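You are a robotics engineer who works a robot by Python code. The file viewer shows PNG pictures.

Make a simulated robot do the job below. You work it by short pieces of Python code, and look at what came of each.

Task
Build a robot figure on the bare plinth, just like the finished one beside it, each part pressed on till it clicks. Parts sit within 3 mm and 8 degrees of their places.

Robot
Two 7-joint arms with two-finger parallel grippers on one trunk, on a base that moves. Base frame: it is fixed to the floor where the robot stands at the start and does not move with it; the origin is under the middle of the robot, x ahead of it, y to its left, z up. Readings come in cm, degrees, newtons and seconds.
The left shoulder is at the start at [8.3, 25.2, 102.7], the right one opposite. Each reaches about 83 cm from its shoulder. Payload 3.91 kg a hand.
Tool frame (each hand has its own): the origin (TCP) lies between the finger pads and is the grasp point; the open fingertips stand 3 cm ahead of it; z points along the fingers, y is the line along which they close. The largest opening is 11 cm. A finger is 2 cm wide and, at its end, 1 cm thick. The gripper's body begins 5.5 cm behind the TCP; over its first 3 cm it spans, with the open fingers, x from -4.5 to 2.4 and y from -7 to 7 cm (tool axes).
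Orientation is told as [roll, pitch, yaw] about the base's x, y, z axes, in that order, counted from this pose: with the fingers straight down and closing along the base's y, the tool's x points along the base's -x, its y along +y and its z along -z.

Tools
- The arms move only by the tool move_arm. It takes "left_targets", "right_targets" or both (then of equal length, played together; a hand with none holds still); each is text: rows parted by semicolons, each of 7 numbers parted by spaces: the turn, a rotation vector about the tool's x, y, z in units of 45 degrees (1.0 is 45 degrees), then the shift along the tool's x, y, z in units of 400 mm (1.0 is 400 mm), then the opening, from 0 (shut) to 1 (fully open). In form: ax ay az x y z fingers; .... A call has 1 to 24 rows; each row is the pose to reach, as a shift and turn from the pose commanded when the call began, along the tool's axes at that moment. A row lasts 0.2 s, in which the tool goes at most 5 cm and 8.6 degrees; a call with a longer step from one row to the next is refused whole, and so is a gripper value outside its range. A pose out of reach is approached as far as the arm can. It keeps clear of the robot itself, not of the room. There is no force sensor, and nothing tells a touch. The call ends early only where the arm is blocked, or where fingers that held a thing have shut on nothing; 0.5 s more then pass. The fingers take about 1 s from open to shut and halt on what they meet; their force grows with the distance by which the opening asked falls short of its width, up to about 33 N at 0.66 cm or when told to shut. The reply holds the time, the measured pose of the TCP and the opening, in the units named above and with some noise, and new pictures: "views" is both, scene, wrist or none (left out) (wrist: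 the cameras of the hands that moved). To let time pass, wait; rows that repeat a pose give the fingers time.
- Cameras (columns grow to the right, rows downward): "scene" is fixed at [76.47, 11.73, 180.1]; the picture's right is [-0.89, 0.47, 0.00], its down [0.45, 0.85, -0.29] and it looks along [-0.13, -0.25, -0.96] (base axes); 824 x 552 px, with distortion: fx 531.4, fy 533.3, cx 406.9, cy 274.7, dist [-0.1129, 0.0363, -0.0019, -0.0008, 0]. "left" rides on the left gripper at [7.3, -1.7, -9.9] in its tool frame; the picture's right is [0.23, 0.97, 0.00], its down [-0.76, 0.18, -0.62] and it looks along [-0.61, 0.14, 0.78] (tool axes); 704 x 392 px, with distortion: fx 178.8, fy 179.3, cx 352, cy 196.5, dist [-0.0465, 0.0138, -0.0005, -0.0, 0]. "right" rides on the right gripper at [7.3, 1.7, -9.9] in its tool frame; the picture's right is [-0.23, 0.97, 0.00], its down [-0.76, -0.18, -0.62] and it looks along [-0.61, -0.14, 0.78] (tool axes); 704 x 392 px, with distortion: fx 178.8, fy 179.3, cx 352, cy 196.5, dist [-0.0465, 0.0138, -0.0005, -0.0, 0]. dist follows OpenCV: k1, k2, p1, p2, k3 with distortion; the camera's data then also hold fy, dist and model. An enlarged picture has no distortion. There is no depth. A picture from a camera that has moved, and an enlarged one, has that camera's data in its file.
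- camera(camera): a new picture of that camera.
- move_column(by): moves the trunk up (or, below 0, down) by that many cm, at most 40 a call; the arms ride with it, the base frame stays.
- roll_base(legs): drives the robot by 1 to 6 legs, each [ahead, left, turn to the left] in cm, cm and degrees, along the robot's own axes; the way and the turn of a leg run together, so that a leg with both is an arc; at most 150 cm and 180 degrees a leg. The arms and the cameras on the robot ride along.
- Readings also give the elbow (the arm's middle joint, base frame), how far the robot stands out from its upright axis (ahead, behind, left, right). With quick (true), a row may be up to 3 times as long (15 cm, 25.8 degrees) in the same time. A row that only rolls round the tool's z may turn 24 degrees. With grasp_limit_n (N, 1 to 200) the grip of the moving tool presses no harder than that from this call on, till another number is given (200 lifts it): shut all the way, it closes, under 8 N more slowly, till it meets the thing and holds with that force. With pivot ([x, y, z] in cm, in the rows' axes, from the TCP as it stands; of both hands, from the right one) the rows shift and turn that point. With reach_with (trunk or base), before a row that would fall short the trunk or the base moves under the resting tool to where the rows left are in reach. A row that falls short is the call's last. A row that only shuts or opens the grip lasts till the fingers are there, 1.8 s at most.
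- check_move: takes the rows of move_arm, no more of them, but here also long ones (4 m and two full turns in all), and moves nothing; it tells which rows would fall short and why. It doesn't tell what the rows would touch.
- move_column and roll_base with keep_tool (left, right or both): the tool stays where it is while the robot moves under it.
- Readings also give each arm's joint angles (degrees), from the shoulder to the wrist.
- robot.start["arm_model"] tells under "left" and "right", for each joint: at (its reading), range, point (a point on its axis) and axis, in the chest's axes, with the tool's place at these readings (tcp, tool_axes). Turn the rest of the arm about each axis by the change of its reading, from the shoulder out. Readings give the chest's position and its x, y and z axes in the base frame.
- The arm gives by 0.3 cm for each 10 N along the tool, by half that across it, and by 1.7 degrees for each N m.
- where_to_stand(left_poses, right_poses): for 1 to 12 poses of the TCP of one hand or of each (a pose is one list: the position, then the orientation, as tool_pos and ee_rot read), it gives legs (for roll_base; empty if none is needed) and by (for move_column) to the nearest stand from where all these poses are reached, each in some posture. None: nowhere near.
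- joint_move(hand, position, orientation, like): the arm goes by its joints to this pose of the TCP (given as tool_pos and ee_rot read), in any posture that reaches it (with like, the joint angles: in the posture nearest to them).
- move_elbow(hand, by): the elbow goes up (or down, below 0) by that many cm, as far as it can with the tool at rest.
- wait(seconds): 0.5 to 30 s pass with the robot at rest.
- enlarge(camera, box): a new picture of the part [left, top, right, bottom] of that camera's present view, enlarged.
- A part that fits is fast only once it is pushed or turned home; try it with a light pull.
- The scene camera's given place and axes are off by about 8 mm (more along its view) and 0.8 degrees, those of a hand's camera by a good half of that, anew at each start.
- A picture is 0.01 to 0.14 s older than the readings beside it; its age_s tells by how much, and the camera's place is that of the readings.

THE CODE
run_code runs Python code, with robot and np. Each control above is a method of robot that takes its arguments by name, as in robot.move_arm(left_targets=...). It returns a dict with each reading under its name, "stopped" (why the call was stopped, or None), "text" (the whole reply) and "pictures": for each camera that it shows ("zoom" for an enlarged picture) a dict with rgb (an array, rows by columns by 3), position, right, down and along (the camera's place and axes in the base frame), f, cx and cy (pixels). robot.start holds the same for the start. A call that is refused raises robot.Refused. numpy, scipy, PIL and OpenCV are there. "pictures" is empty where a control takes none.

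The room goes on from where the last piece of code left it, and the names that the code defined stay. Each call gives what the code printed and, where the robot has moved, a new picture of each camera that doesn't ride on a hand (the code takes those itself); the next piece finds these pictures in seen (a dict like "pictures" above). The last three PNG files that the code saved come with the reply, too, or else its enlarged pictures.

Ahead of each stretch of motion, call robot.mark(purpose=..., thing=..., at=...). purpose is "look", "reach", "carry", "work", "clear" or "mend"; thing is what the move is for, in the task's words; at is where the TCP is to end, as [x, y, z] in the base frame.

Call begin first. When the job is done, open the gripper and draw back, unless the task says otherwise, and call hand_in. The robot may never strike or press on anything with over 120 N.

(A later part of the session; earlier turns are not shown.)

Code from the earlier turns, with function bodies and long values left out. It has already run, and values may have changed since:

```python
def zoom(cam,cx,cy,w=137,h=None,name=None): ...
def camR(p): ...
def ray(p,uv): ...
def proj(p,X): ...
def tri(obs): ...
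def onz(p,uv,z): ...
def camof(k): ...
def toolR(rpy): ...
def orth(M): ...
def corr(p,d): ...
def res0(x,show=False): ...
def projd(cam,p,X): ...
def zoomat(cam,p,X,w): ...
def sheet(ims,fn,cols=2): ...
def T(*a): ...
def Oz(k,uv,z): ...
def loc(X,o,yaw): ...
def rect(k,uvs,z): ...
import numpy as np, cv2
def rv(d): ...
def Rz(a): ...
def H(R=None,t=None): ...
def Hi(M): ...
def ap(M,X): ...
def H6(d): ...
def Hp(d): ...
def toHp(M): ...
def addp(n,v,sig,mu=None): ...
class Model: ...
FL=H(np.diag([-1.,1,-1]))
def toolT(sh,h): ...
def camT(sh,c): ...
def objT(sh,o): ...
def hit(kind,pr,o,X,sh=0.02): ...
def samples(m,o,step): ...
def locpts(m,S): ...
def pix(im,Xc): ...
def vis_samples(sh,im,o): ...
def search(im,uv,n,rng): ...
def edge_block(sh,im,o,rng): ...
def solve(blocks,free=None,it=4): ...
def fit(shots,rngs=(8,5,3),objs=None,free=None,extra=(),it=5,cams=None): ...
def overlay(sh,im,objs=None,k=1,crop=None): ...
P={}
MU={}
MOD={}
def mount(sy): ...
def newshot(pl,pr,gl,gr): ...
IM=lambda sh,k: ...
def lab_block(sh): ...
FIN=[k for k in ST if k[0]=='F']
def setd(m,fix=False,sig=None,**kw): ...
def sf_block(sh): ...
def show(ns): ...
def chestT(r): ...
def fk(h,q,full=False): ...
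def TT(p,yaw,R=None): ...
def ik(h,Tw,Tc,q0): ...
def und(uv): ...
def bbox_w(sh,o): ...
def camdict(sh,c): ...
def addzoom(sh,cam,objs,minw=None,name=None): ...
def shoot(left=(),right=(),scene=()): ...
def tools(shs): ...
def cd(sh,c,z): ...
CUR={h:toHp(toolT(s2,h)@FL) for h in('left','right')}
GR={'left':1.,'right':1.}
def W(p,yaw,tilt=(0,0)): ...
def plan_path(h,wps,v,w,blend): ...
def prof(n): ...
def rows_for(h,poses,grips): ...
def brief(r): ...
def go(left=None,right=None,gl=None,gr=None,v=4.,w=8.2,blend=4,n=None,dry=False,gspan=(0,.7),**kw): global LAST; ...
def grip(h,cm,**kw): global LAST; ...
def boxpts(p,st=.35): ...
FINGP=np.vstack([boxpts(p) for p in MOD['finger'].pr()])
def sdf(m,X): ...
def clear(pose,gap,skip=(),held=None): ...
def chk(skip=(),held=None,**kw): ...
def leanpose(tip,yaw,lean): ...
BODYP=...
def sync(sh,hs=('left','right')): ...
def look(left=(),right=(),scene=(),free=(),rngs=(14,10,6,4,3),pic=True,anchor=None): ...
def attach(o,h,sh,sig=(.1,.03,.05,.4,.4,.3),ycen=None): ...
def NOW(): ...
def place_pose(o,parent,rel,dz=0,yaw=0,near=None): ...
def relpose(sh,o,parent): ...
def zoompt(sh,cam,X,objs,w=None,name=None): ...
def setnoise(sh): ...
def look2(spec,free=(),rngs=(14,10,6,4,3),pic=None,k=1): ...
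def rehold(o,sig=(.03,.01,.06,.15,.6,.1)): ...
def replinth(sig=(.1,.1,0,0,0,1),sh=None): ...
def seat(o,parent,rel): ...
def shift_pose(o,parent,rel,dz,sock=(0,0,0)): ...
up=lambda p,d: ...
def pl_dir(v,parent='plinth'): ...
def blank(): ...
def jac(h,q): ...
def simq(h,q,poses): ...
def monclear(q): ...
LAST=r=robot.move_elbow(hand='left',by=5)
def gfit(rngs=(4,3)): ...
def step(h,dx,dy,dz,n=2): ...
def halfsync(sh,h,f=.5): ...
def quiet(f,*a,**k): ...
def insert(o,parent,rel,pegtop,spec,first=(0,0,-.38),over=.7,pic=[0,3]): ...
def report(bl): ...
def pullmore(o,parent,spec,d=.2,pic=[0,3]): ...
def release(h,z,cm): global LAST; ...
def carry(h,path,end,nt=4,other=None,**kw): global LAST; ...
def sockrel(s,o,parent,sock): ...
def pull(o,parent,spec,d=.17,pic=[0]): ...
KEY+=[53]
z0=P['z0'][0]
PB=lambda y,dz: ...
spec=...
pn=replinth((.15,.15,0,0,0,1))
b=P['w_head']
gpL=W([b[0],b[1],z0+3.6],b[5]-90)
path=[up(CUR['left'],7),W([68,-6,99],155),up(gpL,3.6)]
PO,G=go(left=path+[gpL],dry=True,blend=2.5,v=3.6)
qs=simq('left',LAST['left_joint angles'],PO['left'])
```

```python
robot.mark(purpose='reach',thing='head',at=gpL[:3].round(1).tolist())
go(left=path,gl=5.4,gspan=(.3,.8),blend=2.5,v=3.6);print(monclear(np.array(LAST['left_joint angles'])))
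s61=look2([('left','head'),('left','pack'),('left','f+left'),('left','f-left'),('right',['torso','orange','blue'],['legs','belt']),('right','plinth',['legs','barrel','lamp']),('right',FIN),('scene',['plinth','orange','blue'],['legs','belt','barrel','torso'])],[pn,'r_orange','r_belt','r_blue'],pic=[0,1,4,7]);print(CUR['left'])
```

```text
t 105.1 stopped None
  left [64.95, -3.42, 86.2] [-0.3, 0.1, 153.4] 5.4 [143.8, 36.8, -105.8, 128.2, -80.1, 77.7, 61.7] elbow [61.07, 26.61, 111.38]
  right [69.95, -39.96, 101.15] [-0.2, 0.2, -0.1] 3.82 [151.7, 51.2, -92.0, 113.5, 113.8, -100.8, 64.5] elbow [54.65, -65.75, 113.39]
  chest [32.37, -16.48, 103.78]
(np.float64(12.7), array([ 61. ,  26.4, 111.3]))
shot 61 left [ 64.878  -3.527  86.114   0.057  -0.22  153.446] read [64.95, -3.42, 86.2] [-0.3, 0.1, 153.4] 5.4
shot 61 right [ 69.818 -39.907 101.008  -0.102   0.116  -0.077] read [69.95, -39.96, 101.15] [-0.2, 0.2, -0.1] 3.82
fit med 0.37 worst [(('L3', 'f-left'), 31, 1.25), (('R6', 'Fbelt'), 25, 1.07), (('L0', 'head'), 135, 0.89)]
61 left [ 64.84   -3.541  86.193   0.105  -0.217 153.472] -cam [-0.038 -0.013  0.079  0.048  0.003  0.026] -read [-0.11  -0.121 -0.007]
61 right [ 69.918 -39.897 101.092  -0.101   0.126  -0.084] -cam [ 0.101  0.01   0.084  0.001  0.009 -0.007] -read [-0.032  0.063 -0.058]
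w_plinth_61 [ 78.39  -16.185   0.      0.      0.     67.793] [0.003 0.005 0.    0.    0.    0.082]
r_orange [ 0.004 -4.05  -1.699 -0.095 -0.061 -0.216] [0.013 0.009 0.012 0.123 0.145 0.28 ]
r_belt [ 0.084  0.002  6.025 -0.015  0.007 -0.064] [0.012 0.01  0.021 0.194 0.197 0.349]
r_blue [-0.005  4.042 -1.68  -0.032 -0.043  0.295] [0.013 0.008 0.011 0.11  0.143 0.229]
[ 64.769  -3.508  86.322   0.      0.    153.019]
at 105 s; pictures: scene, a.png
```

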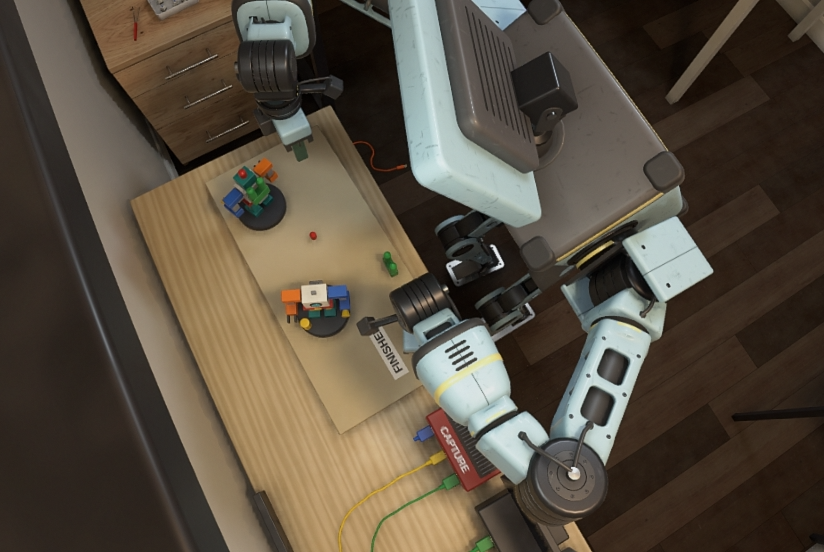

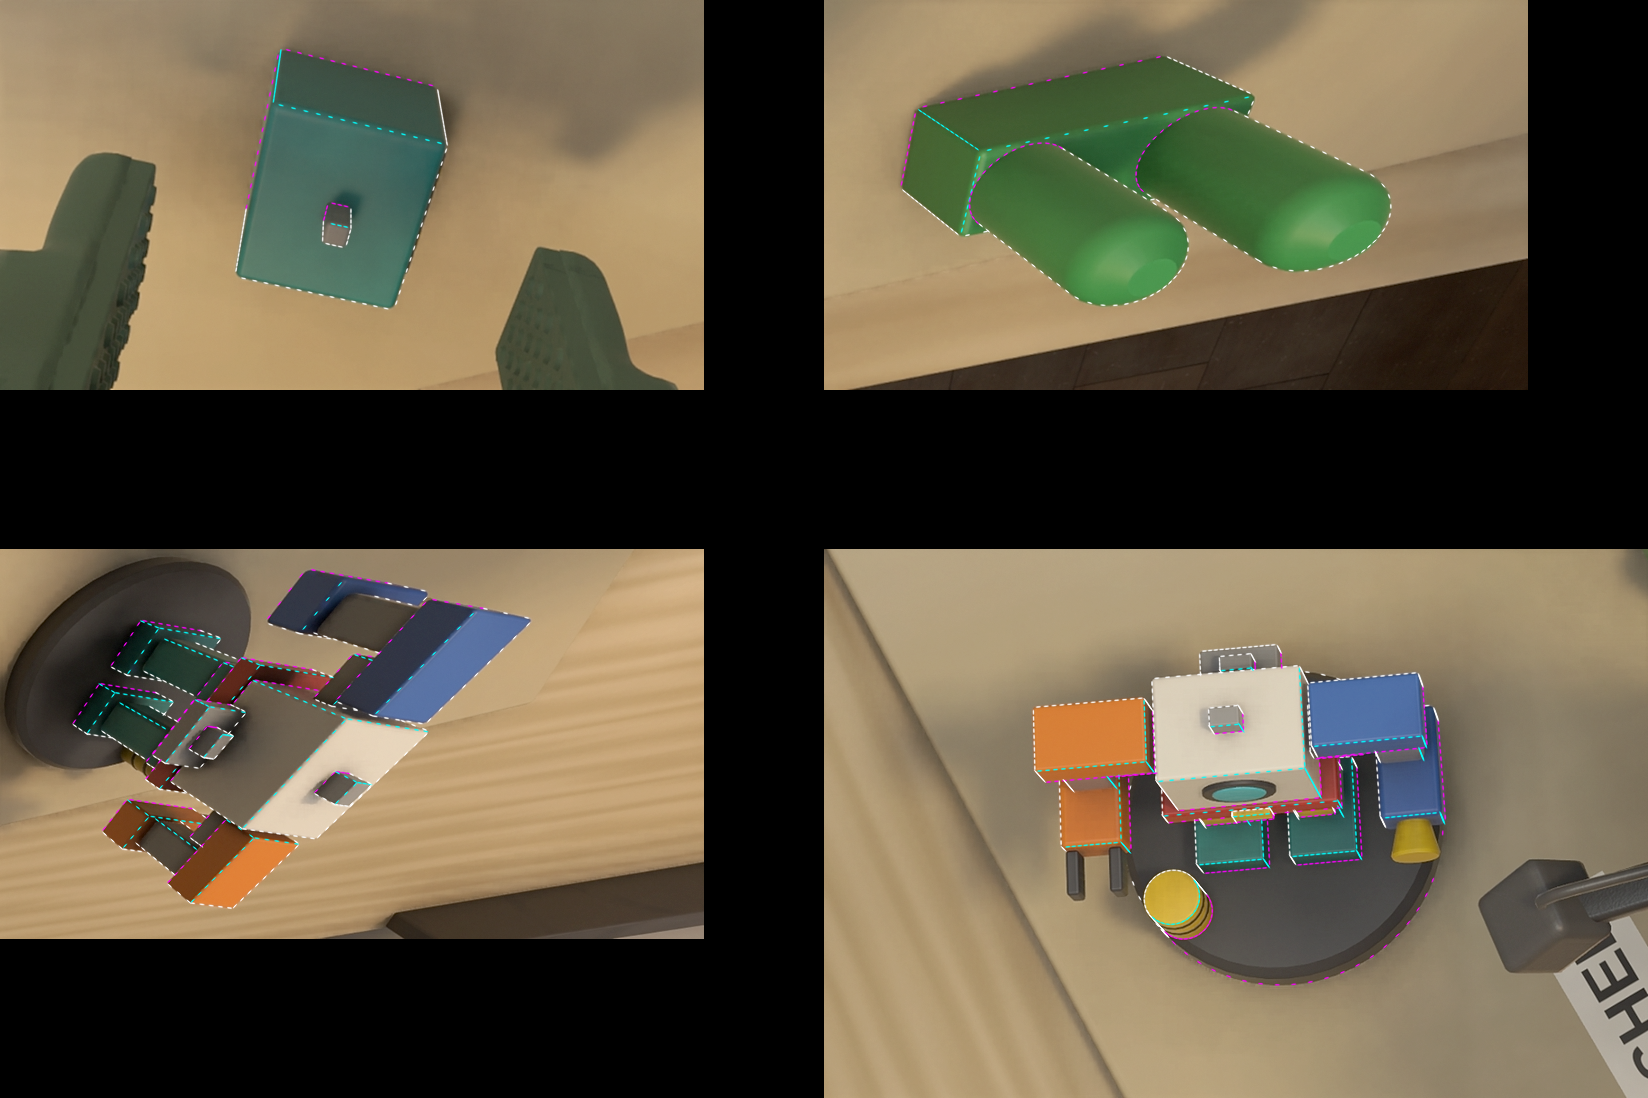

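```python
KEY+=[61];gfit();show(['z0','w_head','m_left']);z0=P['z0'][0];print(MOD['head'].d())
b=P['w_head'];gpL=W([b[0],b[1],z0+3.65],b[5]-90)
halfsync(s61,'left',.7)
go(left=[gpL],v=1.8);print(monclear(np.array(LAST['left_joint angles'])))
sp=[('left','head'),('left','pack'),('right','head'),('right','pack'),('right','plinth',['legs','barrel'])]
s62=look2(sp)
v=toHp(Hi(toolT(s62,'left')@FL)@objT(s62,'head')[0]);print(v);assert abs(v[1])<.2
grip('left',0)
hn=attach('head','left',s62,sig=(.04,.06,.03,.5,.4,.3),ycen=0)
s63=look2(sp,[hn],pic=[0,2])
PB=lambda dz:place_pose('head','torso',(0,0,3.8),dz,near=-20)
c=CUR['left'];path=[c+[0,0,17,0,0,-40],PB(4.6)+[0,0,0,0,0,20],PB(1.8)];print(path[-1])
chk(left=path,held='head',blend=4,v=3.6,w=8.4)
PO,G=go(left=path,dry=True,blend=4,v=3.6,w=8.4);qs=simq('left',LAST['left_joint angles'],PO['left']);print([float(monclear(q)[0]) for q in qs],qs[-1],np.max(qs,0),np.min(qs,0))
```

```text
z0 [79.118] [0.031]
w_head [ 64.776  -3.503   0.      0.      0.    243.07 ] [0.021 0.02  0.    0.    0.    0.095]
m_left [ 0.102 -0.022 -0.749 -0.156  0.313 -0.165] [0.011 0.019 0.032 0.03  0.036 0.034]
{'x': 1.394, 'y': 1.587, 'h': 2.383, 'p': 0.19, 'p1': 3.082, 'r': 0.1, 'r2': 0.04}
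t 106.2 stopped None
  left [64.83, -3.54, 82.79] [0.3, 0.1, 153.0] 5.4 [139.8, 36.6, -108.2, 128.5, -85.5, 75.2, 62.3] elbow [61.58, 26.47, 109.66]
  right [69.95, -39.96, 101.15] [-0.2, 0.2, -0.1] 3.82 [151.7, 51.2, -92.0, 113.5, 113.8, -100.8, 64.5] elbow [54.65, -65.75, 113.39]
  chest [32.37, -16.49, 103.78]
(np.float64(10.6), array([ 61.6,  26.3, 109.3]))
shot 62 left [ 64.858  -3.539  82.775  -0.178   0.165 152.901] read [64.83, -3.54, 82.79] [0.3, 0.1, 153.0] 5.4
shot 62 right [ 69.809 -39.908 101.009  -0.109   0.111  -0.07 ] read [69.95, -39.96, 101.15] [-0.2, 0.2, -0.1] 3.82
fit med 0.48 worst [(('R4', 'legs'), 184, 0.54), (('L0', 'head'), 125, 0.52), (('R3', 'pack'), 99, 0.51)]
62 left [ 64.782  -3.524  82.798  -0.255   0.178 152.901] -cam [-0.077  0.015  0.022 -0.077  0.012 -0.001] -read [-0.048  0.016  0.008]
62 right [ 69.913 -39.892 101.09   -0.134   0.097  -0.061] -cam [ 0.104  0.016  0.081 -0.026 -0.014  0.009] -read [-0.037  0.068 -0.06 ]
[ 0.011 -0.036 -3.68  -0.308  0.042 90.169]
t 107.0 stopped None
  left [64.83, -3.54, 82.79] [0.3, 0.1, 153.0] 2.71 [139.8, 36.6, -108.2, 128.5, -85.5, 75.2, 62.3] elbow [61.58, 26.47, 109.66]
  right [69.95, -39.96, 101.15] [-0.2, 0.2, -0.1] 3.82 [151.7, 51.2, -92.0, 113.5, 113.8, -100.8, 64.5] elbow [54.65, -65.75, 113.39]
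  chest [32.37, -16.49, 103.78]
before closing [ 0.011 -0.036 -3.68  -0.308  0.042 90.169]
shot 63 left [ 64.863  -3.539  82.772  -0.178   0.14  152.901] read [64.83, -3.54, 82.79] [0.3, 0.1, 153.0] 2.71
shot 63 right [ 69.808 -39.908 101.009  -0.106   0.115  -0.074] read [69.95, -39.96, 101.15] [-0.2, 0.2, -0.1] 3.82
fit med 0.41 worst [(('L0', 'head'), 113, 0.77), (('R3', 'pack'), 99, 0.53), (('R4', 'legs'), 182, 0.52)]
63 left [ 64.776  -3.52   82.803  -0.201   0.134 152.925] -cam [-0.087  0.019  0.03  -0.023 -0.006  0.024] -read [-0.054  0.02   0.013]
63 right [ 69.916 -39.896 101.088  -0.119   0.108  -0.062] -cam [ 0.108  0.011  0.079 -0.013 -0.007  0.012] -read [-0.034  0.064 -0.062]
h_head_62 [ 0.019 -0.002 -3.665 -0.523 -0.418 89.938] [0.012 0.009 0.016 0.222 0.245 0.189]
[ 78.383 -16.193  97.13    0.52    0.179 -21.764]
left 23 rows [('torso', (1.0, 22)), ('blue', (1.86, 22)), ('orange', (1.88, 22)), ('belt', (7.24, 0)), ('pack', (9.26, 1))]
hands apart 25.2
[11.3, 12.8, 14.4, 15.7, 16.7, 17.0, 16.9, 16.7, 16.5, 16.3, 16.2, 16.2, 16.3, 16.5, 16.8, 17.2, 17.7, 18.2, 18.6, 18.9, 18.8, 18.4, 18.2] [ 136.603    9.688  -83.508   80.353  -79.299  100.873 -129.516] [151.62   37.971 -83.37  128.819 -63.838 101.919  58.973] [ 136.603    9.355 -107.062   79.202  -83.547   76.412 -129.516]
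at 107 s; pictures: scene, a.png
```

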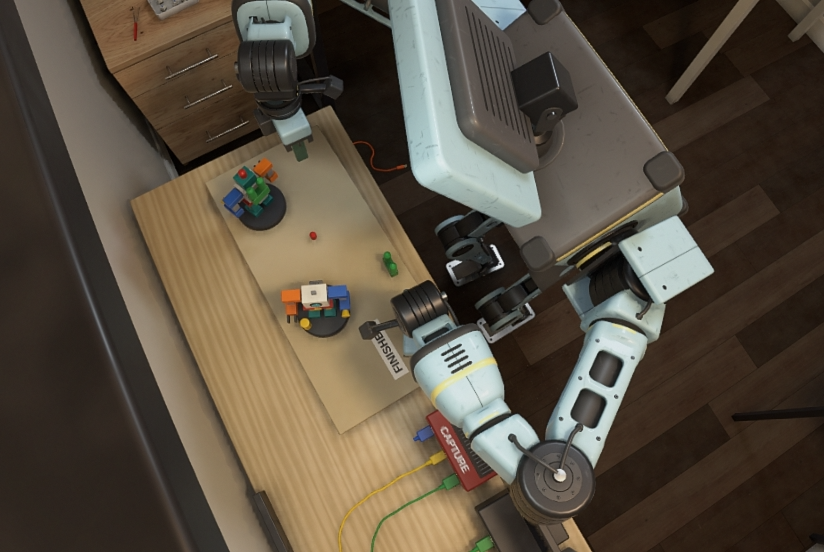

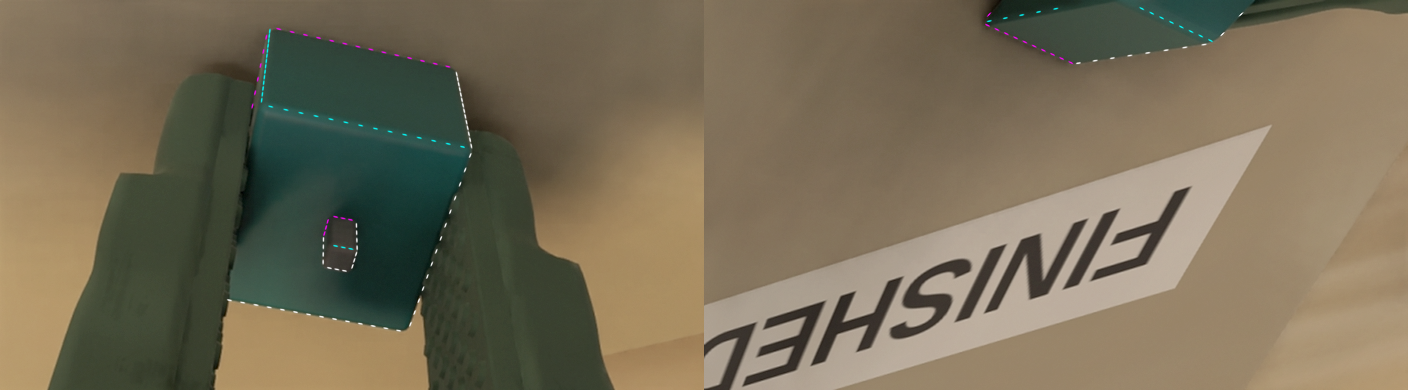

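```python
robot.mark(purpose='carry',thing='head',at=PB(0)[:3].round(1).tolist())
carry('left',path,PB(1.1),nt=3,blend=4,v=3.6,w=8.4)
hn=rehold('head',(.03,.03,.02,.3,.3,.2))
spec=[('left','head',['torso','blue','orange']),('left','blue',['torso','belt','legs']),('left','plinth',['barrel','legs','belt']),('left',['Fplinth','lamp'],['Flegs']),('right',['torso','head'],['orange','belt','blue']),('right','plinth',['barrel','legs']),('right',FIN)]
s64=look2(spec,[hn],pic=[0,1,4,2]);print(relpose(s64,'head','torso'),CUR['left'])
```

```text
t 112.9 stopped None
  left [78.4, -16.27, 96.62] [0.3, 0.2, -21.8] 2.71 [136.1, 9.6, -83.9, 80.3, -79.6, 100.1, -129.7] elbow [66.71, 11.32, 109.91]
  right [69.96, -39.96, 101.15] [-0.2, 0.2, -0.1] 3.82 [151.6, 51.2, -92.0, 113.5, 113.8, -100.8, 64.5] elbow [54.65, -65.75, 113.39]
  chest [32.36, -16.49, 103.82]
shot 64 left [ 78.447 -16.224  96.5     0.289   0.187 -21.807] read [78.4, -16.27, 96.62] [0.3, 0.2, -21.8] 2.71
shot 64 right [ 69.819 -39.908 101.009  -0.105   0.11   -0.081] read [69.96, -39.96, 101.15] [-0.2, 0.2, -0.1] 3.82
fit med 0.46499999999999997 worst [(('L2', 'legs'), 22, 1.47), (('R6', 'Fbelt'), 25, 1.01), (('L1', 'legs'), 24, 0.94)]
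64 left [ 78.42  -16.27   96.601   0.256   0.194 -21.825] -cam [-0.027 -0.047  0.1   -0.033  0.007 -0.018] -read [ 0.02  -0.    -0.019]
64 right [ 69.924 -39.904 101.09   -0.094   0.127  -0.075] -cam [0.105 0.005 0.081 0.01  0.017 0.006] -read [-0.036  0.056 -0.06 ]
h_head_64 [ 0.001 -0.011 -3.65  -0.469 -0.536 89.934] [0.008 0.008 0.011 0.182 0.206 0.148]
[-0.082 -0.05   5.086 -0.202  0.197 -0.065] [ 78.383 -16.195  96.43    0.52    0.179 -21.764]
at 113 s; pictures: scene, a.png
```

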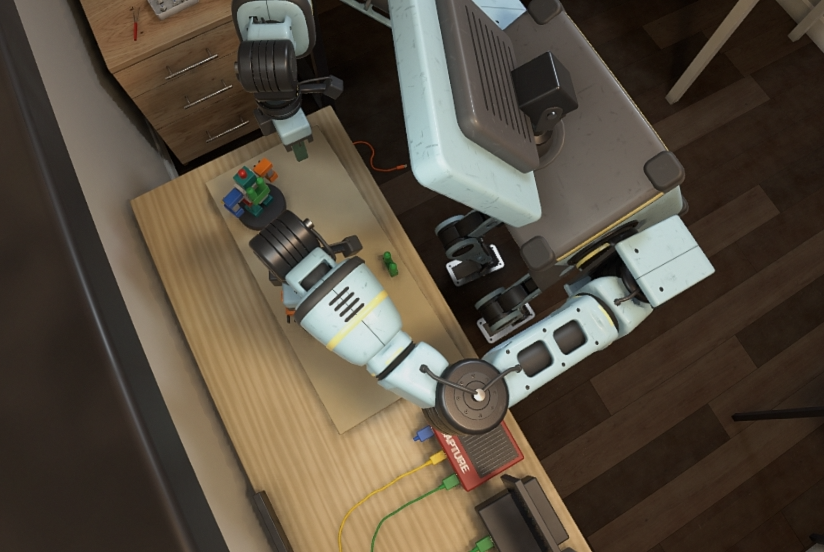

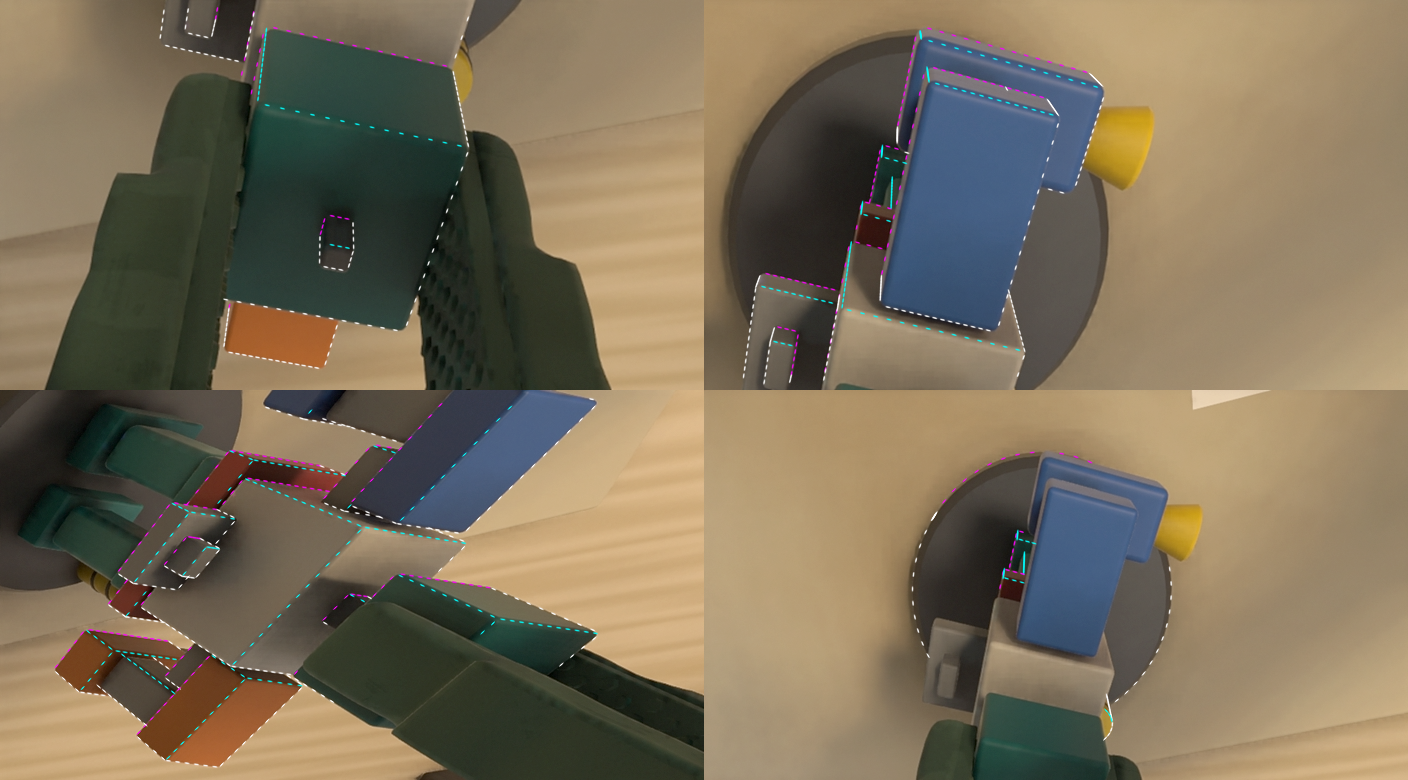

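```python
step('left',.06,.04,-.36,n=3)
s65=look2(spec,[],pic=[4]);print(relpose(s65,'head','torso'),CUR['left'])
```

```text
t 113.7 stopped None
  left [78.45, -16.19, 96.1] [0.3, 0.1, -21.8] 2.71 [135.8, 9.9, -84.1, 80.6, -79.9, 99.8, -129.6] elbow [66.28, 11.38, 109.91]
  right [69.95, -39.96, 101.15] [-0.2, 0.2, -0.1] 3.82 [151.6, 51.2, -92.0, 113.5, 113.8, -100.8, 64.5] elbow [54.65, -65.75, 113.39]
  chest [32.36, -16.49, 103.82]
shot 65 left [ 78.49  -16.205  96.212   0.254   0.104 -21.848] read [78.45, -16.19, 96.1] [0.3, 0.1, -21.8] 2.71
shot 65 right [ 69.808 -39.908 101.009  -0.106   0.115  -0.074] read [69.95, -39.96, 101.15] [-0.2, 0.2, -0.1] 3.82
fit med 0.46499999999999997 worst [(('L2', 'legs'), 23, 1.19), (('L1', 'legs'), 28, 1.05), (('R6', 'Fbelt'), 25, 0.97)]
65 left [ 78.433 -16.214  96.214   0.252   0.134 -21.851] -cam [-0.057 -0.009  0.002 -0.002  0.03  -0.003] -read [-0.017 -0.024  0.114]
65 right [ 69.926 -39.903 101.085  -0.093   0.137  -0.069] -cam [0.118 0.005 0.077 0.014 0.022 0.005] -read [-0.024  0.057 -0.065]
[-0.023 -0.044  4.699 -0.258  0.178 -0.091] [ 78.369 -16.124  96.07    0.52    0.179 -21.764]
at 114 s; pictures: scene, a.png
```

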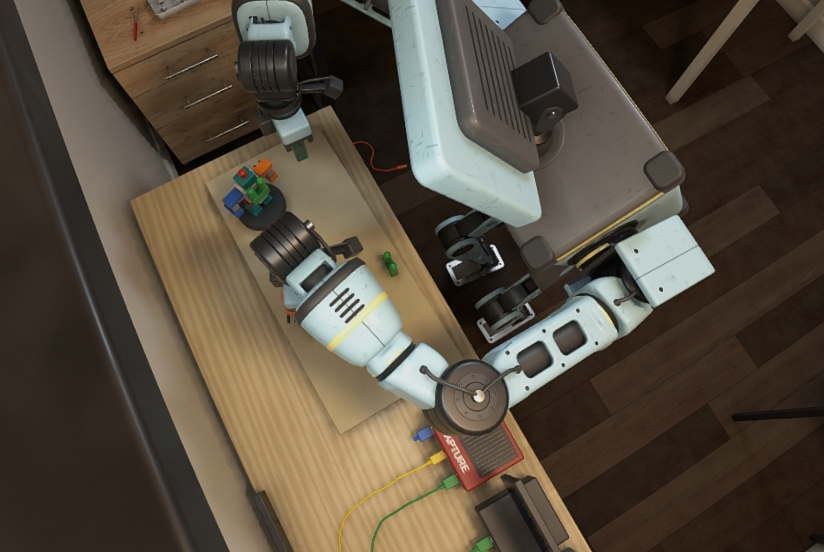

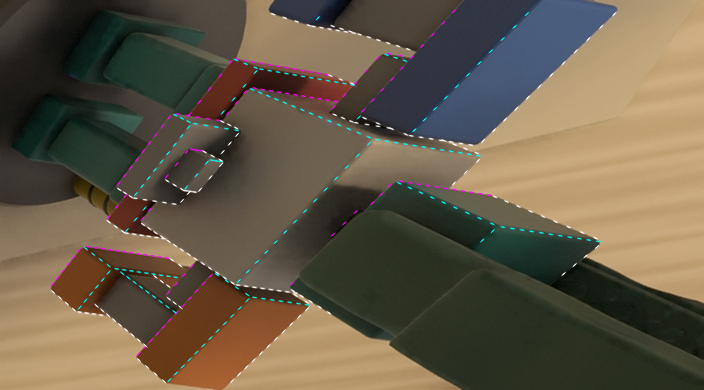

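```python
insert('head','torso',(0,0,3.8),4.6,spec,first=(.01,.025,-.38),over=.62,pic=[0,4])
```

```text
entry 66 [-0.04  -0.031  4.386 -0.255  0.174 -0.031] [ 78.35  -16.105  95.69    0.52    0.179 -21.764]
t 115.7 stopped None
  left [78.47, -16.2, 95.37] [0.1, 0.0, -21.8] 2.71 [134.9, 10.1, -84.4, 81.4, -80.8, 99.0, -129.3] elbow [66.58, 11.64, 109.19]
  right [69.92, -39.92, 101.16] [-0.2, 0.2, -0.1] 3.82 [151.6, 51.2, -92.1, 113.5, 113.8, -100.8, 64.5] elbow [54.71, -65.9, 113.53]
  chest [32.2, -16.47, 103.76]
shot 67 left [ 78.314 -16.227  95.284   0.204  -0.141 -21.798] read [78.47, -16.2, 95.37] [0.1, 0.0, -21.8] 2.71
shot 67 right [ 69.695 -39.777 101.062  -0.115   0.09    0.024] read [69.92, -39.92, 101.16] [-0.2, 0.2, -0.1] 3.82
fit med 0.475 worst [(('R6', 'Fbelt'), 25, 1.08), (('L2', 'legs'), 25, 0.99), (('R4', 'belt'), 56, 0.83)]
67 left [ 78.371 -16.218  95.328   0.201  -0.118 -21.772] -cam [ 0.057  0.009  0.044 -0.003  0.023  0.026] -read [-0.099 -0.018 -0.042]
67 right [ 69.856 -39.888 101.12   -0.108   0.065  -0.019] -cam [ 0.161 -0.111  0.058  0.007 -0.024 -0.043] -read [-0.064  0.032 -0.04 ]
h_head_67 [-0.008 -0.016 -3.628 -0.529 -0.773 89.907] [0.008 0.007 0.013 0.153 0.227 0.145]
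w_plinth_67 [ 78.38  -16.19    0.      0.073  -0.062  67.809] [0.017 0.014 0.    0.045 0.054 0.053]
pressed 67 [-0.019 -0.01   3.835 -0.718  0.282 -0.077] [ 78.342 -16.076  94.484   0.52    0.179 -21.764]
at 116 s; pictures: scene, a.png
```

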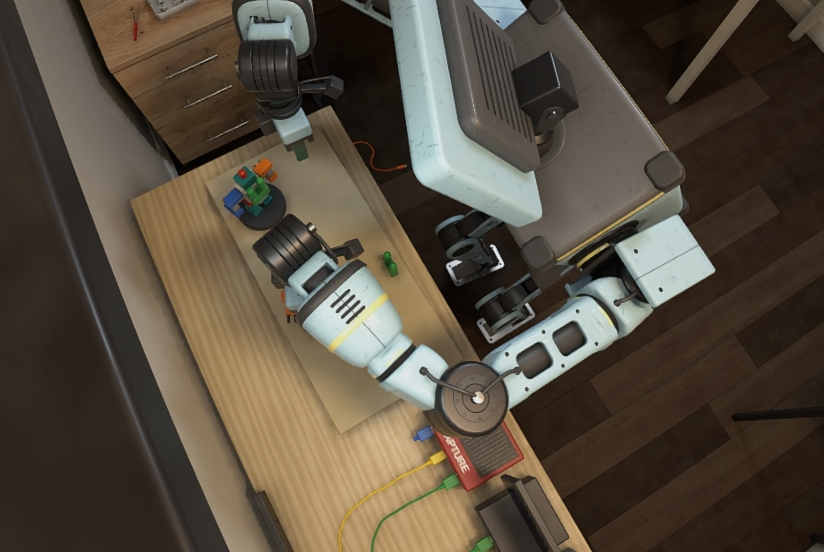

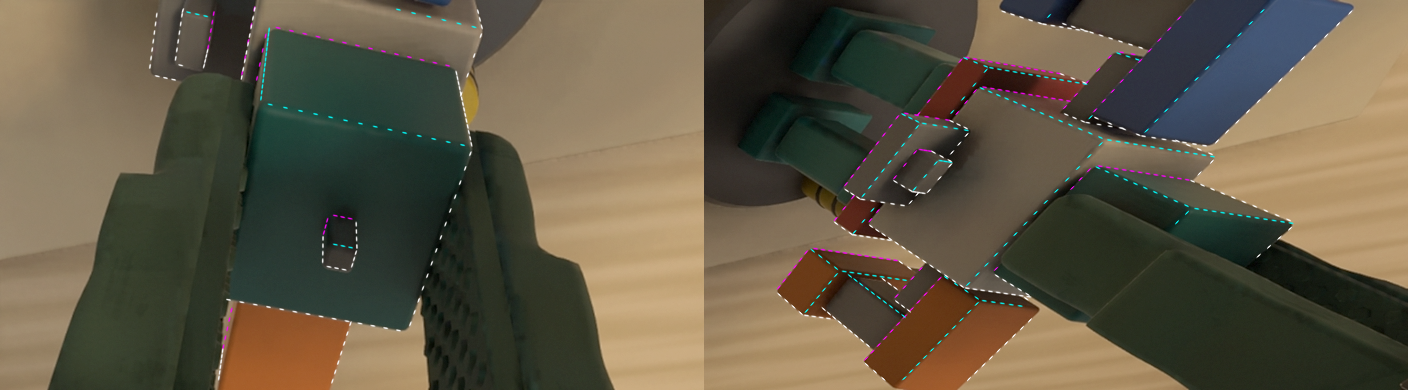

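```python
CUR['left'][:2]=[78.35,-16.16]
zs=pull('head','torso',spec,d=.2,pic=[0,4])
```

```text
t 116.8 stopped None
  left [78.43, -16.12, 95.64] [0.3, 0.3, -21.9] 2.71 [135.2, 10.2, -84.2, 81.2, -80.4, 99.5, -129.4] elbow [66.93, 11.71, 109.44]
  right [70.01, -39.87, 101.11] [-0.2, 0.2, -0.1] 3.82 [151.7, 51.2, -92.0, 113.5, 113.8, -100.8, 64.5] elbow [54.45, -65.5, 113.54]
  chest [32.29, -16.39, 103.76]
shot 68 left [ 78.42  -16.181  95.503   0.145   0.108 -21.831] read [78.43, -16.12, 95.64] [0.3, 0.3, -21.9] 2.71
shot 68 right [ 69.847 -39.805 101.161  -0.089   0.248   0.001] read [70.01, -39.87, 101.11] [-0.2, 0.2, -0.1] 3.82
fit med 0.435 worst [(('L2', 'legs'), 24, 1.09), (('L1', 'legs'), 27, 1.03), (('R6', 'Fbelt'), 25, 1.0)]
68 left [ 78.411 -16.101  95.573   0.201   0.178 -21.818] -cam [-0.009  0.08   0.07   0.056  0.07   0.013] -read [-0.019  0.019 -0.067]
68 right [ 69.954 -39.908 101.093  -0.114   0.178  -0.015] -cam [ 0.106 -0.103 -0.068 -0.025 -0.069 -0.016] -read [-0.056 -0.038 -0.017]
h_head_68 [-0.008 -0.02  -3.624 -0.532 -0.84  89.889] [0.008 0.007 0.012 0.152 0.2   0.144]
w_plinth_68 [ 78.332 -16.082   0.246   0.035   0.264  67.778] [0.018 0.016 0.025 0.053 0.055 0.054]
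rel [-0.023 -0.008  3.838 -0.798  0.239 -0.109] hand rose 0.24526037222335617
at 117 s; pictures: scene, a.png
```

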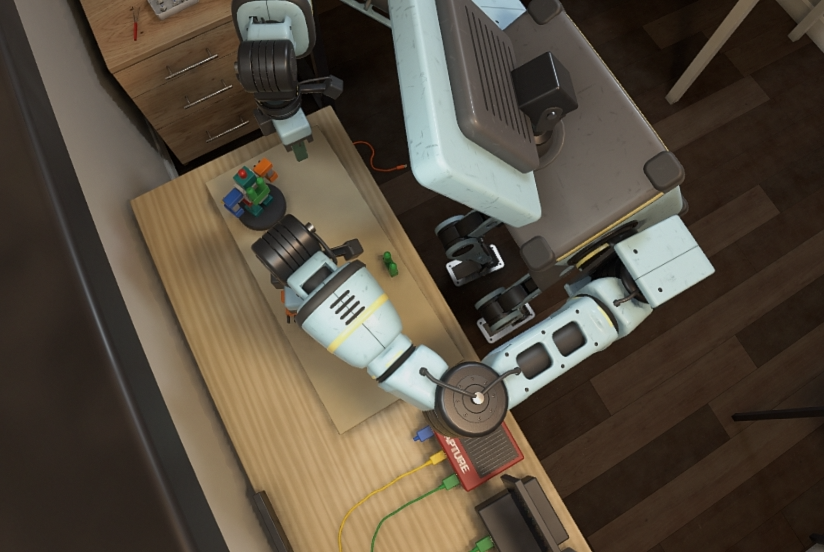

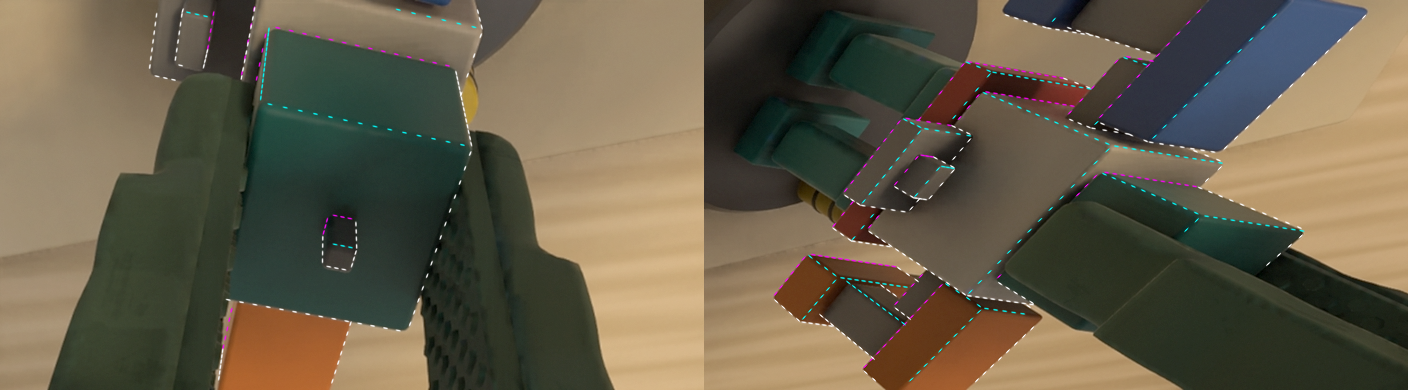

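```python
robot.mark(purpose='clear',thing='head',at=[78.4,-16.2,101])
release('left',95.0,4.6)
seat('head','torso',(0,0,3.82));pn=replinth((.15,.15,0,0,0,1))
P['w_pack'][5]-=180;MU['w_pack'][5]-=180
Tk=objT(NOW(),'pack')[0];gpL=W(ap(Tk,[-.5,0,3.7]),P['w_pack'][5]);print(gpL)
path=[up(CUR['left'],6),W([64,-17.7,100],-4),up(gpL,5.6)]
chk(left=path,gl=6.6,gspan=(.3,.8),blend=2.5,v=3.6)
PO,G=go(left=path+[gpL],dry=True,blend=2.5,v=3.6);qs=simq('left',LAST['left_joint angles'],PO['left']);mc=[float(monclear(q)[0]) for q in qs];print(mc,qs[-1]);print(clear(gpL,6.6));assert min(mc)>11
robot.mark(purpose='reach',thing='green backpack',at=gpL[:3].round(1).tolist())
go(left=path,gl=6.6,gspan=(.3,.8),blend=2.5,v=3.6);print(monclear(np.array(LAST['left_joint angles'])))
s69=look2([('left','pack'),('right','pack'),('right',['torso','orange','blue','head'],['legs','belt']),('right','plinth',['legs','barrel','lamp']),('right',FIN),('scene',['plinth','orange','blue','head'],['legs','belt','barrel','torso'])],[pn,'r_head'],pic=[0,1,2,5]);print(CUR['left'])
```

```text
t 117.7 stopped None
  left [78.39, -16.01, 95.07] [0.2, 0.2, -21.7] 4.59 [134.8, 10.4, -84.4, 81.8, -80.7, 99.1, -129.2] elbow [66.29, 11.9, 108.98]
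  right [70.01, -39.86, 101.1] [-0.2, 0.2, -0.1] 3.82 [151.6, 51.2, -92.0, 113.5, 113.8, -100.8, 64.5] elbow [54.45, -65.5, 113.54]
  chest [32.28, -16.4, 103.77]
[ 62.332 -17.901  82.818   0.      0.      0.094]
left 11 rows [('head', (0.7, 0)), ('torso', (1.81, 0)), ('pack', (1.89, 10)), ('orange', (2.44, 0)), ('blue', (4.55, 1))]
hands apart 22.8
[18.0, 19.0, 19.2, 18.8, 18.8, 19.0, 18.5, 17.5, 16.7, 15.8, 15.2, 14.9] [128.204  11.342 -94.981 116.088 -88.386  84.536 -75.481]
[('pack', 1.36), ('blue', 5.87), ('torso', 7.6)]
t 120.4 stopped None
  left [62.36, -17.9, 88.49] [-0.3, 0.0, 0.0] 6.6 [137.7, 12.0, -93.6, 115.7, -78.4, 83.3, -77.5] elbow [66.11, 12.65, 110.29]
  right [69.99, -39.86, 101.13] [-0.2, 0.2, -0.1] 3.82 [151.6, 51.2, -92.1, 113.5, 113.8, -100.8, 64.5] elbow [54.41, -65.94, 113.37]
  chest [32.26, -16.39, 103.79]
(np.float64(17.3), array([ 66.2,  12.8, 110.2]))
shot 69 left [ 62.275 -17.769  88.39   -0.425   0.06   -0.197] read [62.36, -17.9, 88.49] [-0.3, 0.0, 0.0] 6.6
shot 69 right [ 69.824 -39.794 101.176  -0.086   0.212   0.01 ] read [69.99, -39.86, 101.13] [-0.2, 0.2, -0.1] 3.82
fit med 0.39 worst [(('R4', 'Fbelt'), 25, 1.05), (('R2', 'belt'), 46, 0.8), (('R3', 'legs'), 188, 0.6)]
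69 left [ 62.277 -17.866  88.469  -0.381   0.082  -0.206] -cam [ 0.002 -0.097  0.078  0.043  0.021 -0.008] -read [-0.083  0.034 -0.021]
69 right [ 69.949 -39.899 101.139  -0.071   0.16   -0.04 ] -cam [ 0.125 -0.106 -0.036  0.016 -0.052 -0.05 ] -read [-0.041 -0.039  0.009]
w_plinth_69 [ 78.383 -16.099   0.      0.      0.     67.792] [0.003 0.004 0.    0.    0.    0.054]
r_head [-0.008 -0.006  3.822  0.109  0.004  0.002] [0.009 0.007 0.01  0.158 0.172 0.262]
[ 62.332 -17.901  88.418   0.      0.      0.094]
at 120 s; pictures: scene, a.png
```

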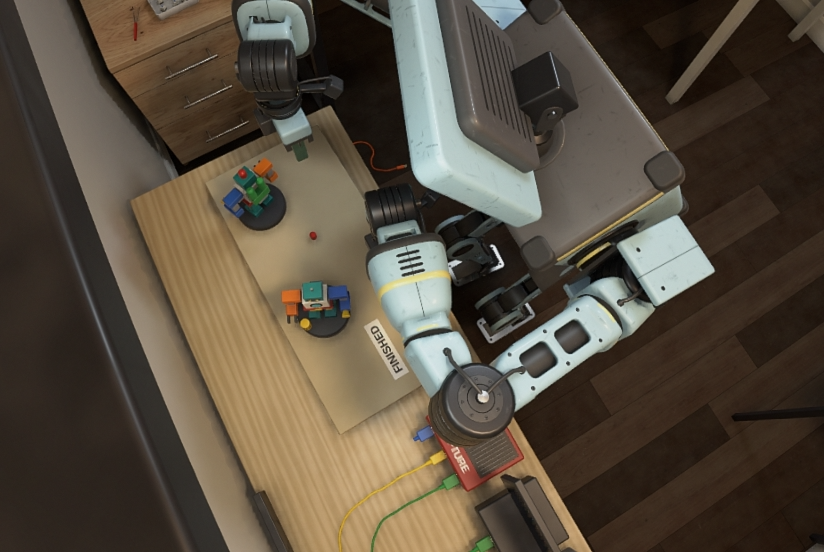

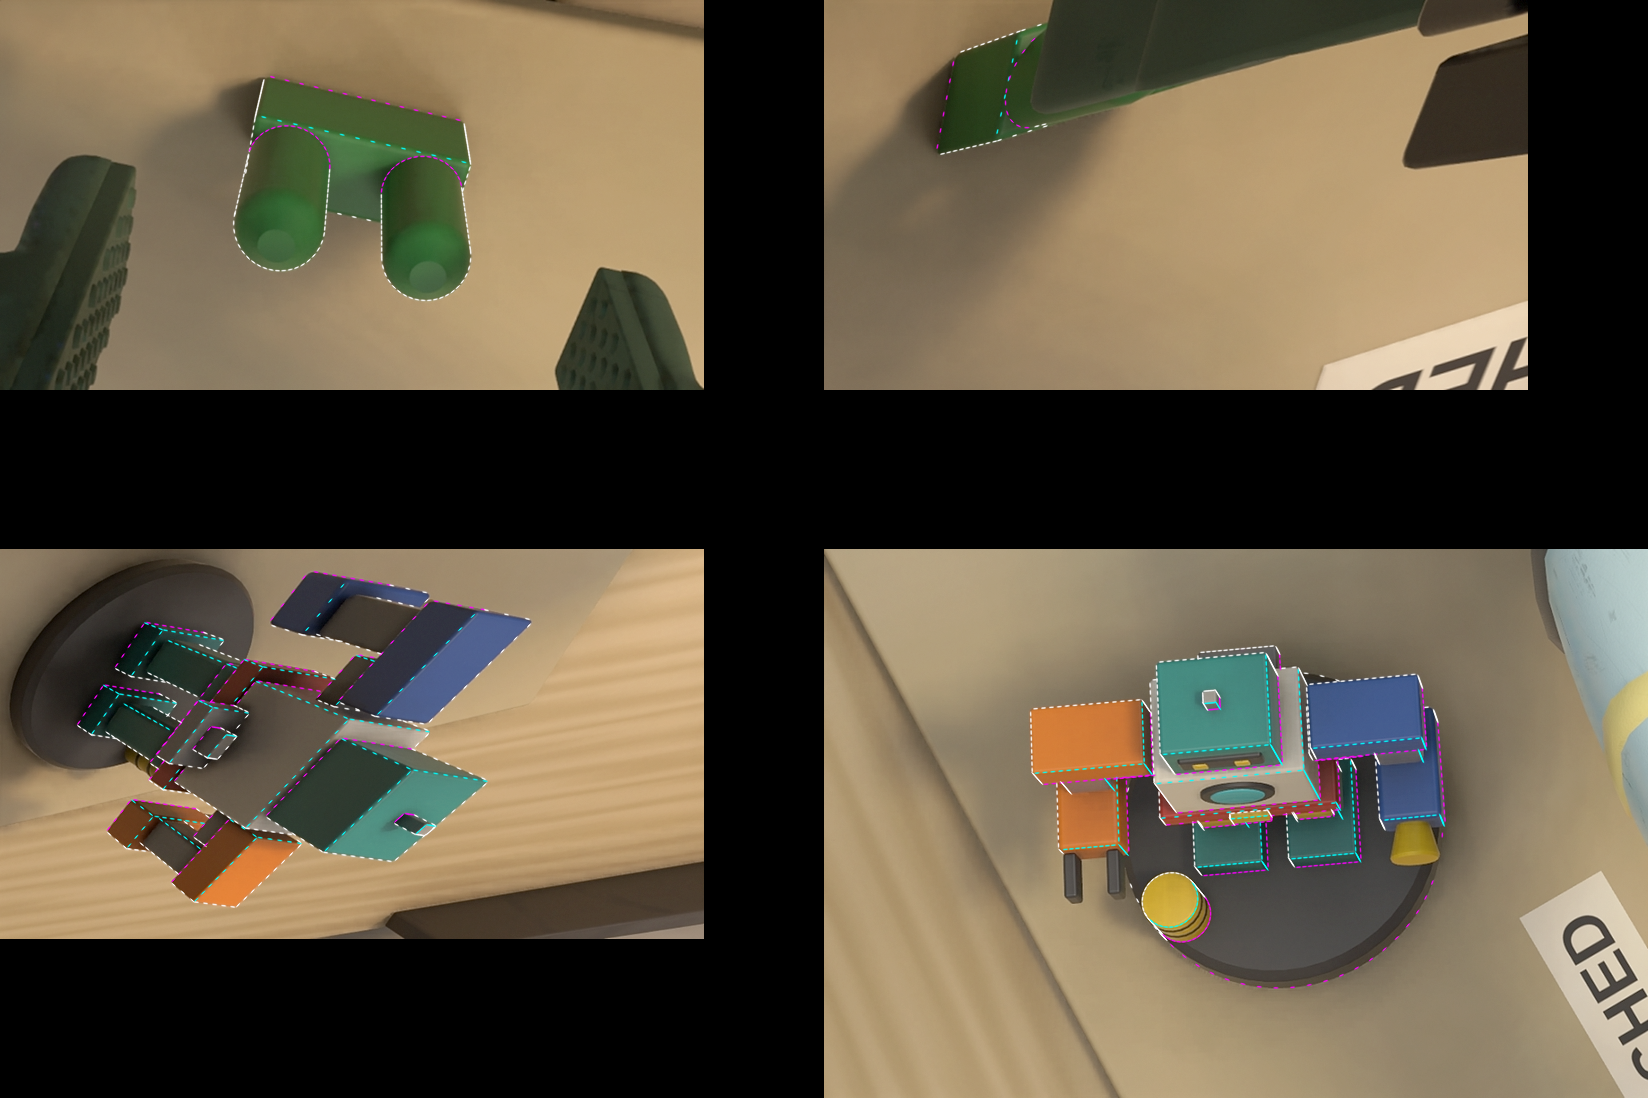

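```python
halfsync(s69,'left',.6)
go(left=[gpL],v=2.2);print(monclear(np.array(LAST['left_joint angles'])))
sp=[('left','pack'),('right','pack'),('right','plinth',['legs','barrel']),('right',FIN),('scene','pack')]
s70=look2(sp)
v=toHp(Hi(toolT(s70,'left')@FL)@objT(s70,'pack')[0]);print(v);assert abs(v[1])<.2 and .33<v[0]<.7
grip('left',0)
hn=attach('pack','left',s70,sig=(.04,.06,.03,.5,.4,.3),ycen=0)
s71=look2(sp,[hn],pic=[0,1])
PB=lambda x,dz:place_pose('pack','torso',(-2.5-x,0,.8),dz,near=60)
c=CUR['left'];path=[c+[1,-1,13,0,0,12],PB(2.8,4.5)+[0,0,0,0,0,-5],PB(1.0,1.7)];print(path[-1])
chk(left=path,held='pack',blend=4,v=3.4);print(clear(PB(.22,1.2),3.9,held='pack'))
```

```text
t 121.8 stopped None
  left [62.65, -17.82, 82.98] [0.1, 0.0, -0.1] 6.6 [132.6, 11.1, -98.8, 115.8, -85.8, 80.1, -76.4] elbow [66.99, 12.26, 107.27]
  right [70.01, -39.86, 101.13] [-0.2, 0.2, -0.1] 3.82 [151.6, 51.1, -92.0, 113.5, 113.8, -100.8, 64.5] elbow [54.41, -65.94, 113.37]
  chest [32.28, -16.4, 103.78]
(np.float64(16.1), array([ 66.8,  12.3, 107. ]))
shot 70 left [ 62.599 -17.763  82.833   0.158  -0.143  -0.16 ] read [62.65, -17.82, 82.98] [0.1, 0.0, -0.1] 6.6
shot 70 right [ 69.838 -39.794 101.182  -0.089   0.244   0.007] read [70.01, -39.86, 101.13] [-0.2, 0.2, -0.1] 3.82
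fit med 0.38 worst [(('R3', 'Fbelt'), 25, 1.03), (('R2', 'legs'), 187, 0.52), (('R3', 'Flegs'), 80, 0.46)]
70 left [ 62.509 -17.833  82.893   0.211  -0.106  -0.174] -cam [-0.09  -0.07   0.06   0.052  0.037 -0.014] -read [-0.141 -0.013 -0.087]
70 right [ 69.957 -39.895 101.119  -0.086   0.197  -0.042] -cam [ 0.119 -0.101 -0.063  0.003 -0.047 -0.049] -read [-0.053 -0.035 -0.011]
[ 0.316 -0.08  -3.776 -0.211  0.105  0.268]
Traceback (most recent call last):
  File "code93", line 6, in <module>
    v=toHp(Hi(toolT(s70,'left')@FL)@objT(s70,'pack')[0]);print(v);assert abs(v[1])<.2 and .33<v[0]<.7
                                                                         ^^^^^^^^^^^^^^^^^^^^^^^^^^^^
AssertionError
at 122 s; pictures: scene, 712_zoom.png, 713_zoom.png, 714_zoom.png
```

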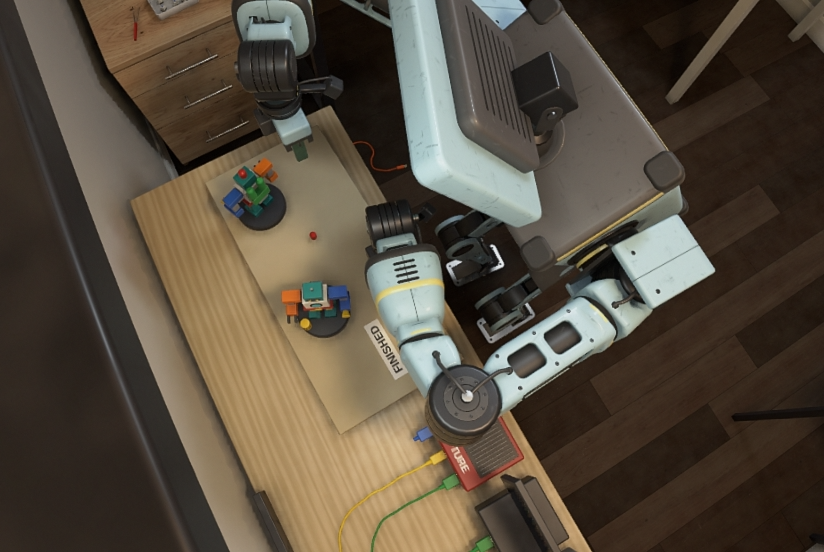

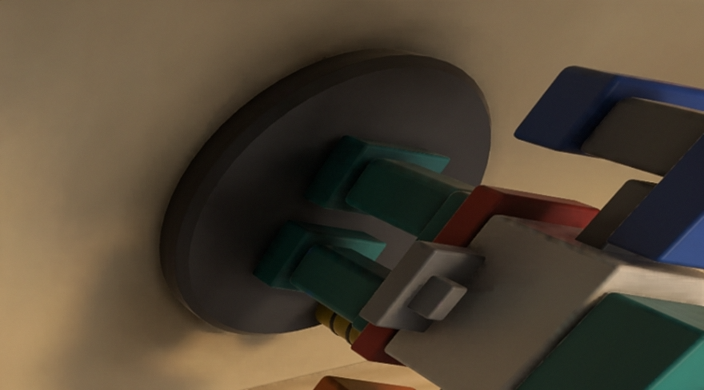

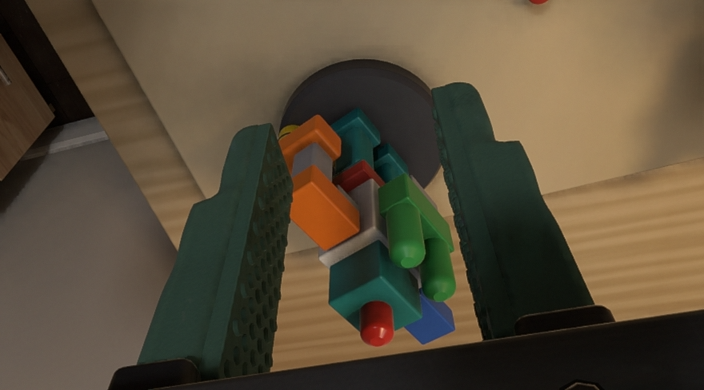

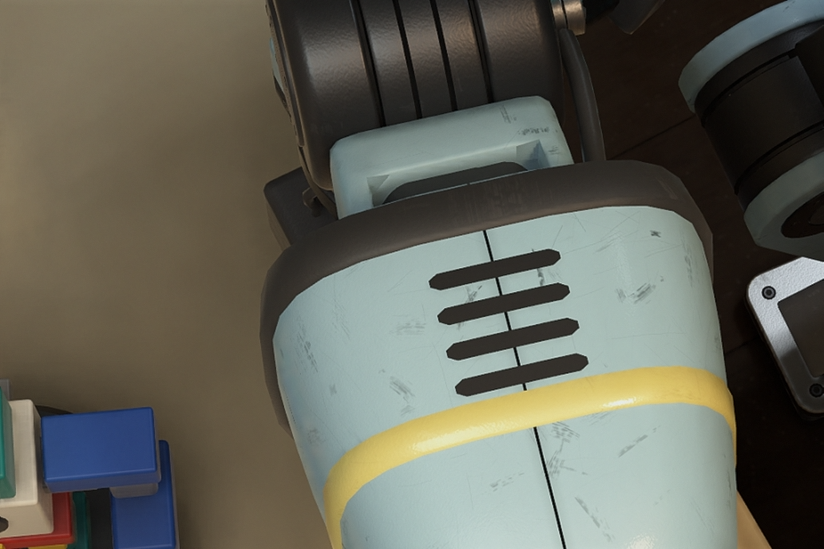

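```python
c=CUR['left']+[-.17,-.05,0,0,0,0]
LAST=r=robot.move_arm(left_targets=rows_for('left',[c,c],[5.6/11,0]));CUR['left']=c;GR['left']=0;brief(r)
hn=attach('pack','left',s70,sig=(.15,.06,.1,.5,.4,.3),ycen=0);P[hn][0]=MU[hn][0]=.49
s71=look2(sp[:4],[hn],pic=[0,1])
PB=lambda x,dz:place_pose('pack','torso',(-2.5-x,0,.8),dz,near=60)
c=CUR['left'];path=[c+[1,-1,13,0,0,12],PB(2.8,4.5)+[0,0,0,0,0,-5],PB(1.0,1.7)];print(path[-1])
chk(left=path,held='pack',blend=4,v=3.4);print(clear(PB(.22,1.2),3.9,held='pack'))
PO,G=go(left=path,dry=True,blend=4,v=3.4)
from scipy.spatial import cKDTree
def handpts(p,g):
    f=FINGP+[0,g/2,0];return ap(Hp(p),np.vstack([BODYP,f,f*[-1,-1,1],boxpts([-5,5,-5,5,13,25],1)]))
kd=cKDTree(handpts(CUR['right'],3.8));print([round(float(kd.query(handpts(p,4))[0].min()),1) for p in PO['left']])
```

```text
t 122.8 stopped None
  left [62.26, -17.87, 82.91] [0.1, -0.1, -0.1] 3.95 [132.6, 11.0, -98.8, 116.1, -85.9, 80.1, -76.0] elbow [66.81, 12.52, 107.21]
  right [70.01, -39.86, 101.13] [-0.2, 0.2, -0.1] 3.82 [151.6, 51.1, -92.0, 113.5, 113.8, -100.8, 64.5] elbow [54.41, -65.94, 113.37]
  chest [32.28, -16.39, 103.78]
before closing [ 0.316 -0.08  -3.776 -0.211  0.105  0.268]
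shot 71 left [ 62.377 -17.813  82.795   0.025  -0.189  -0.138] read [62.26, -17.87, 82.91] [0.1, -0.1, -0.1] 3.95
shot 71 right [ 69.837 -39.794 101.181  -0.088   0.248   0.008] read [70.01, -39.86, 101.13] [-0.2, 0.2, -0.1] 3.82
fit med 0.415 worst [(('R3', 'Fbelt'), 25, 0.97), (('L0', 'pack'), 194, 0.54), (('R2', 'legs'), 184, 0.52)]
71 left [ 62.312 -17.844  82.858   0.025  -0.189  -0.138] -cam [-0.064 -0.031  0.063  0.    -0.     0.   ] -read [ 0.052  0.026 -0.052]
71 right [ 69.954 -39.9   101.118  -0.083   0.201  -0.046] -cam [ 0.117 -0.106 -0.063  0.005 -0.047 -0.054] -read [-0.056 -0.04  -0.012]
h_pack_70 [ 0.453  0.012 -3.771  0.178 -0.1    0.143] [0.011 0.006 0.015 0.101 0.181 0.189]
[ 76.911 -19.747  94.144  -0.28   -0.144  68.05 ]
left 12 rows [('torso', (0.92, 11)), ('head', (1.3, 11)), ('blue', (1.76, 11)), ('belt', (8.92, 0))]
hands apart 19.4
[('torso', 0.33), ('head', 0.52), ('blue', 1.01)]
[10.9, 10.8, 10.6, 9.4, 8.4, 7.5, 6.3, 3.7, 2.7, 2.6, 4.0, 4.8]
at 123 s; pictures: scene, a.png
```

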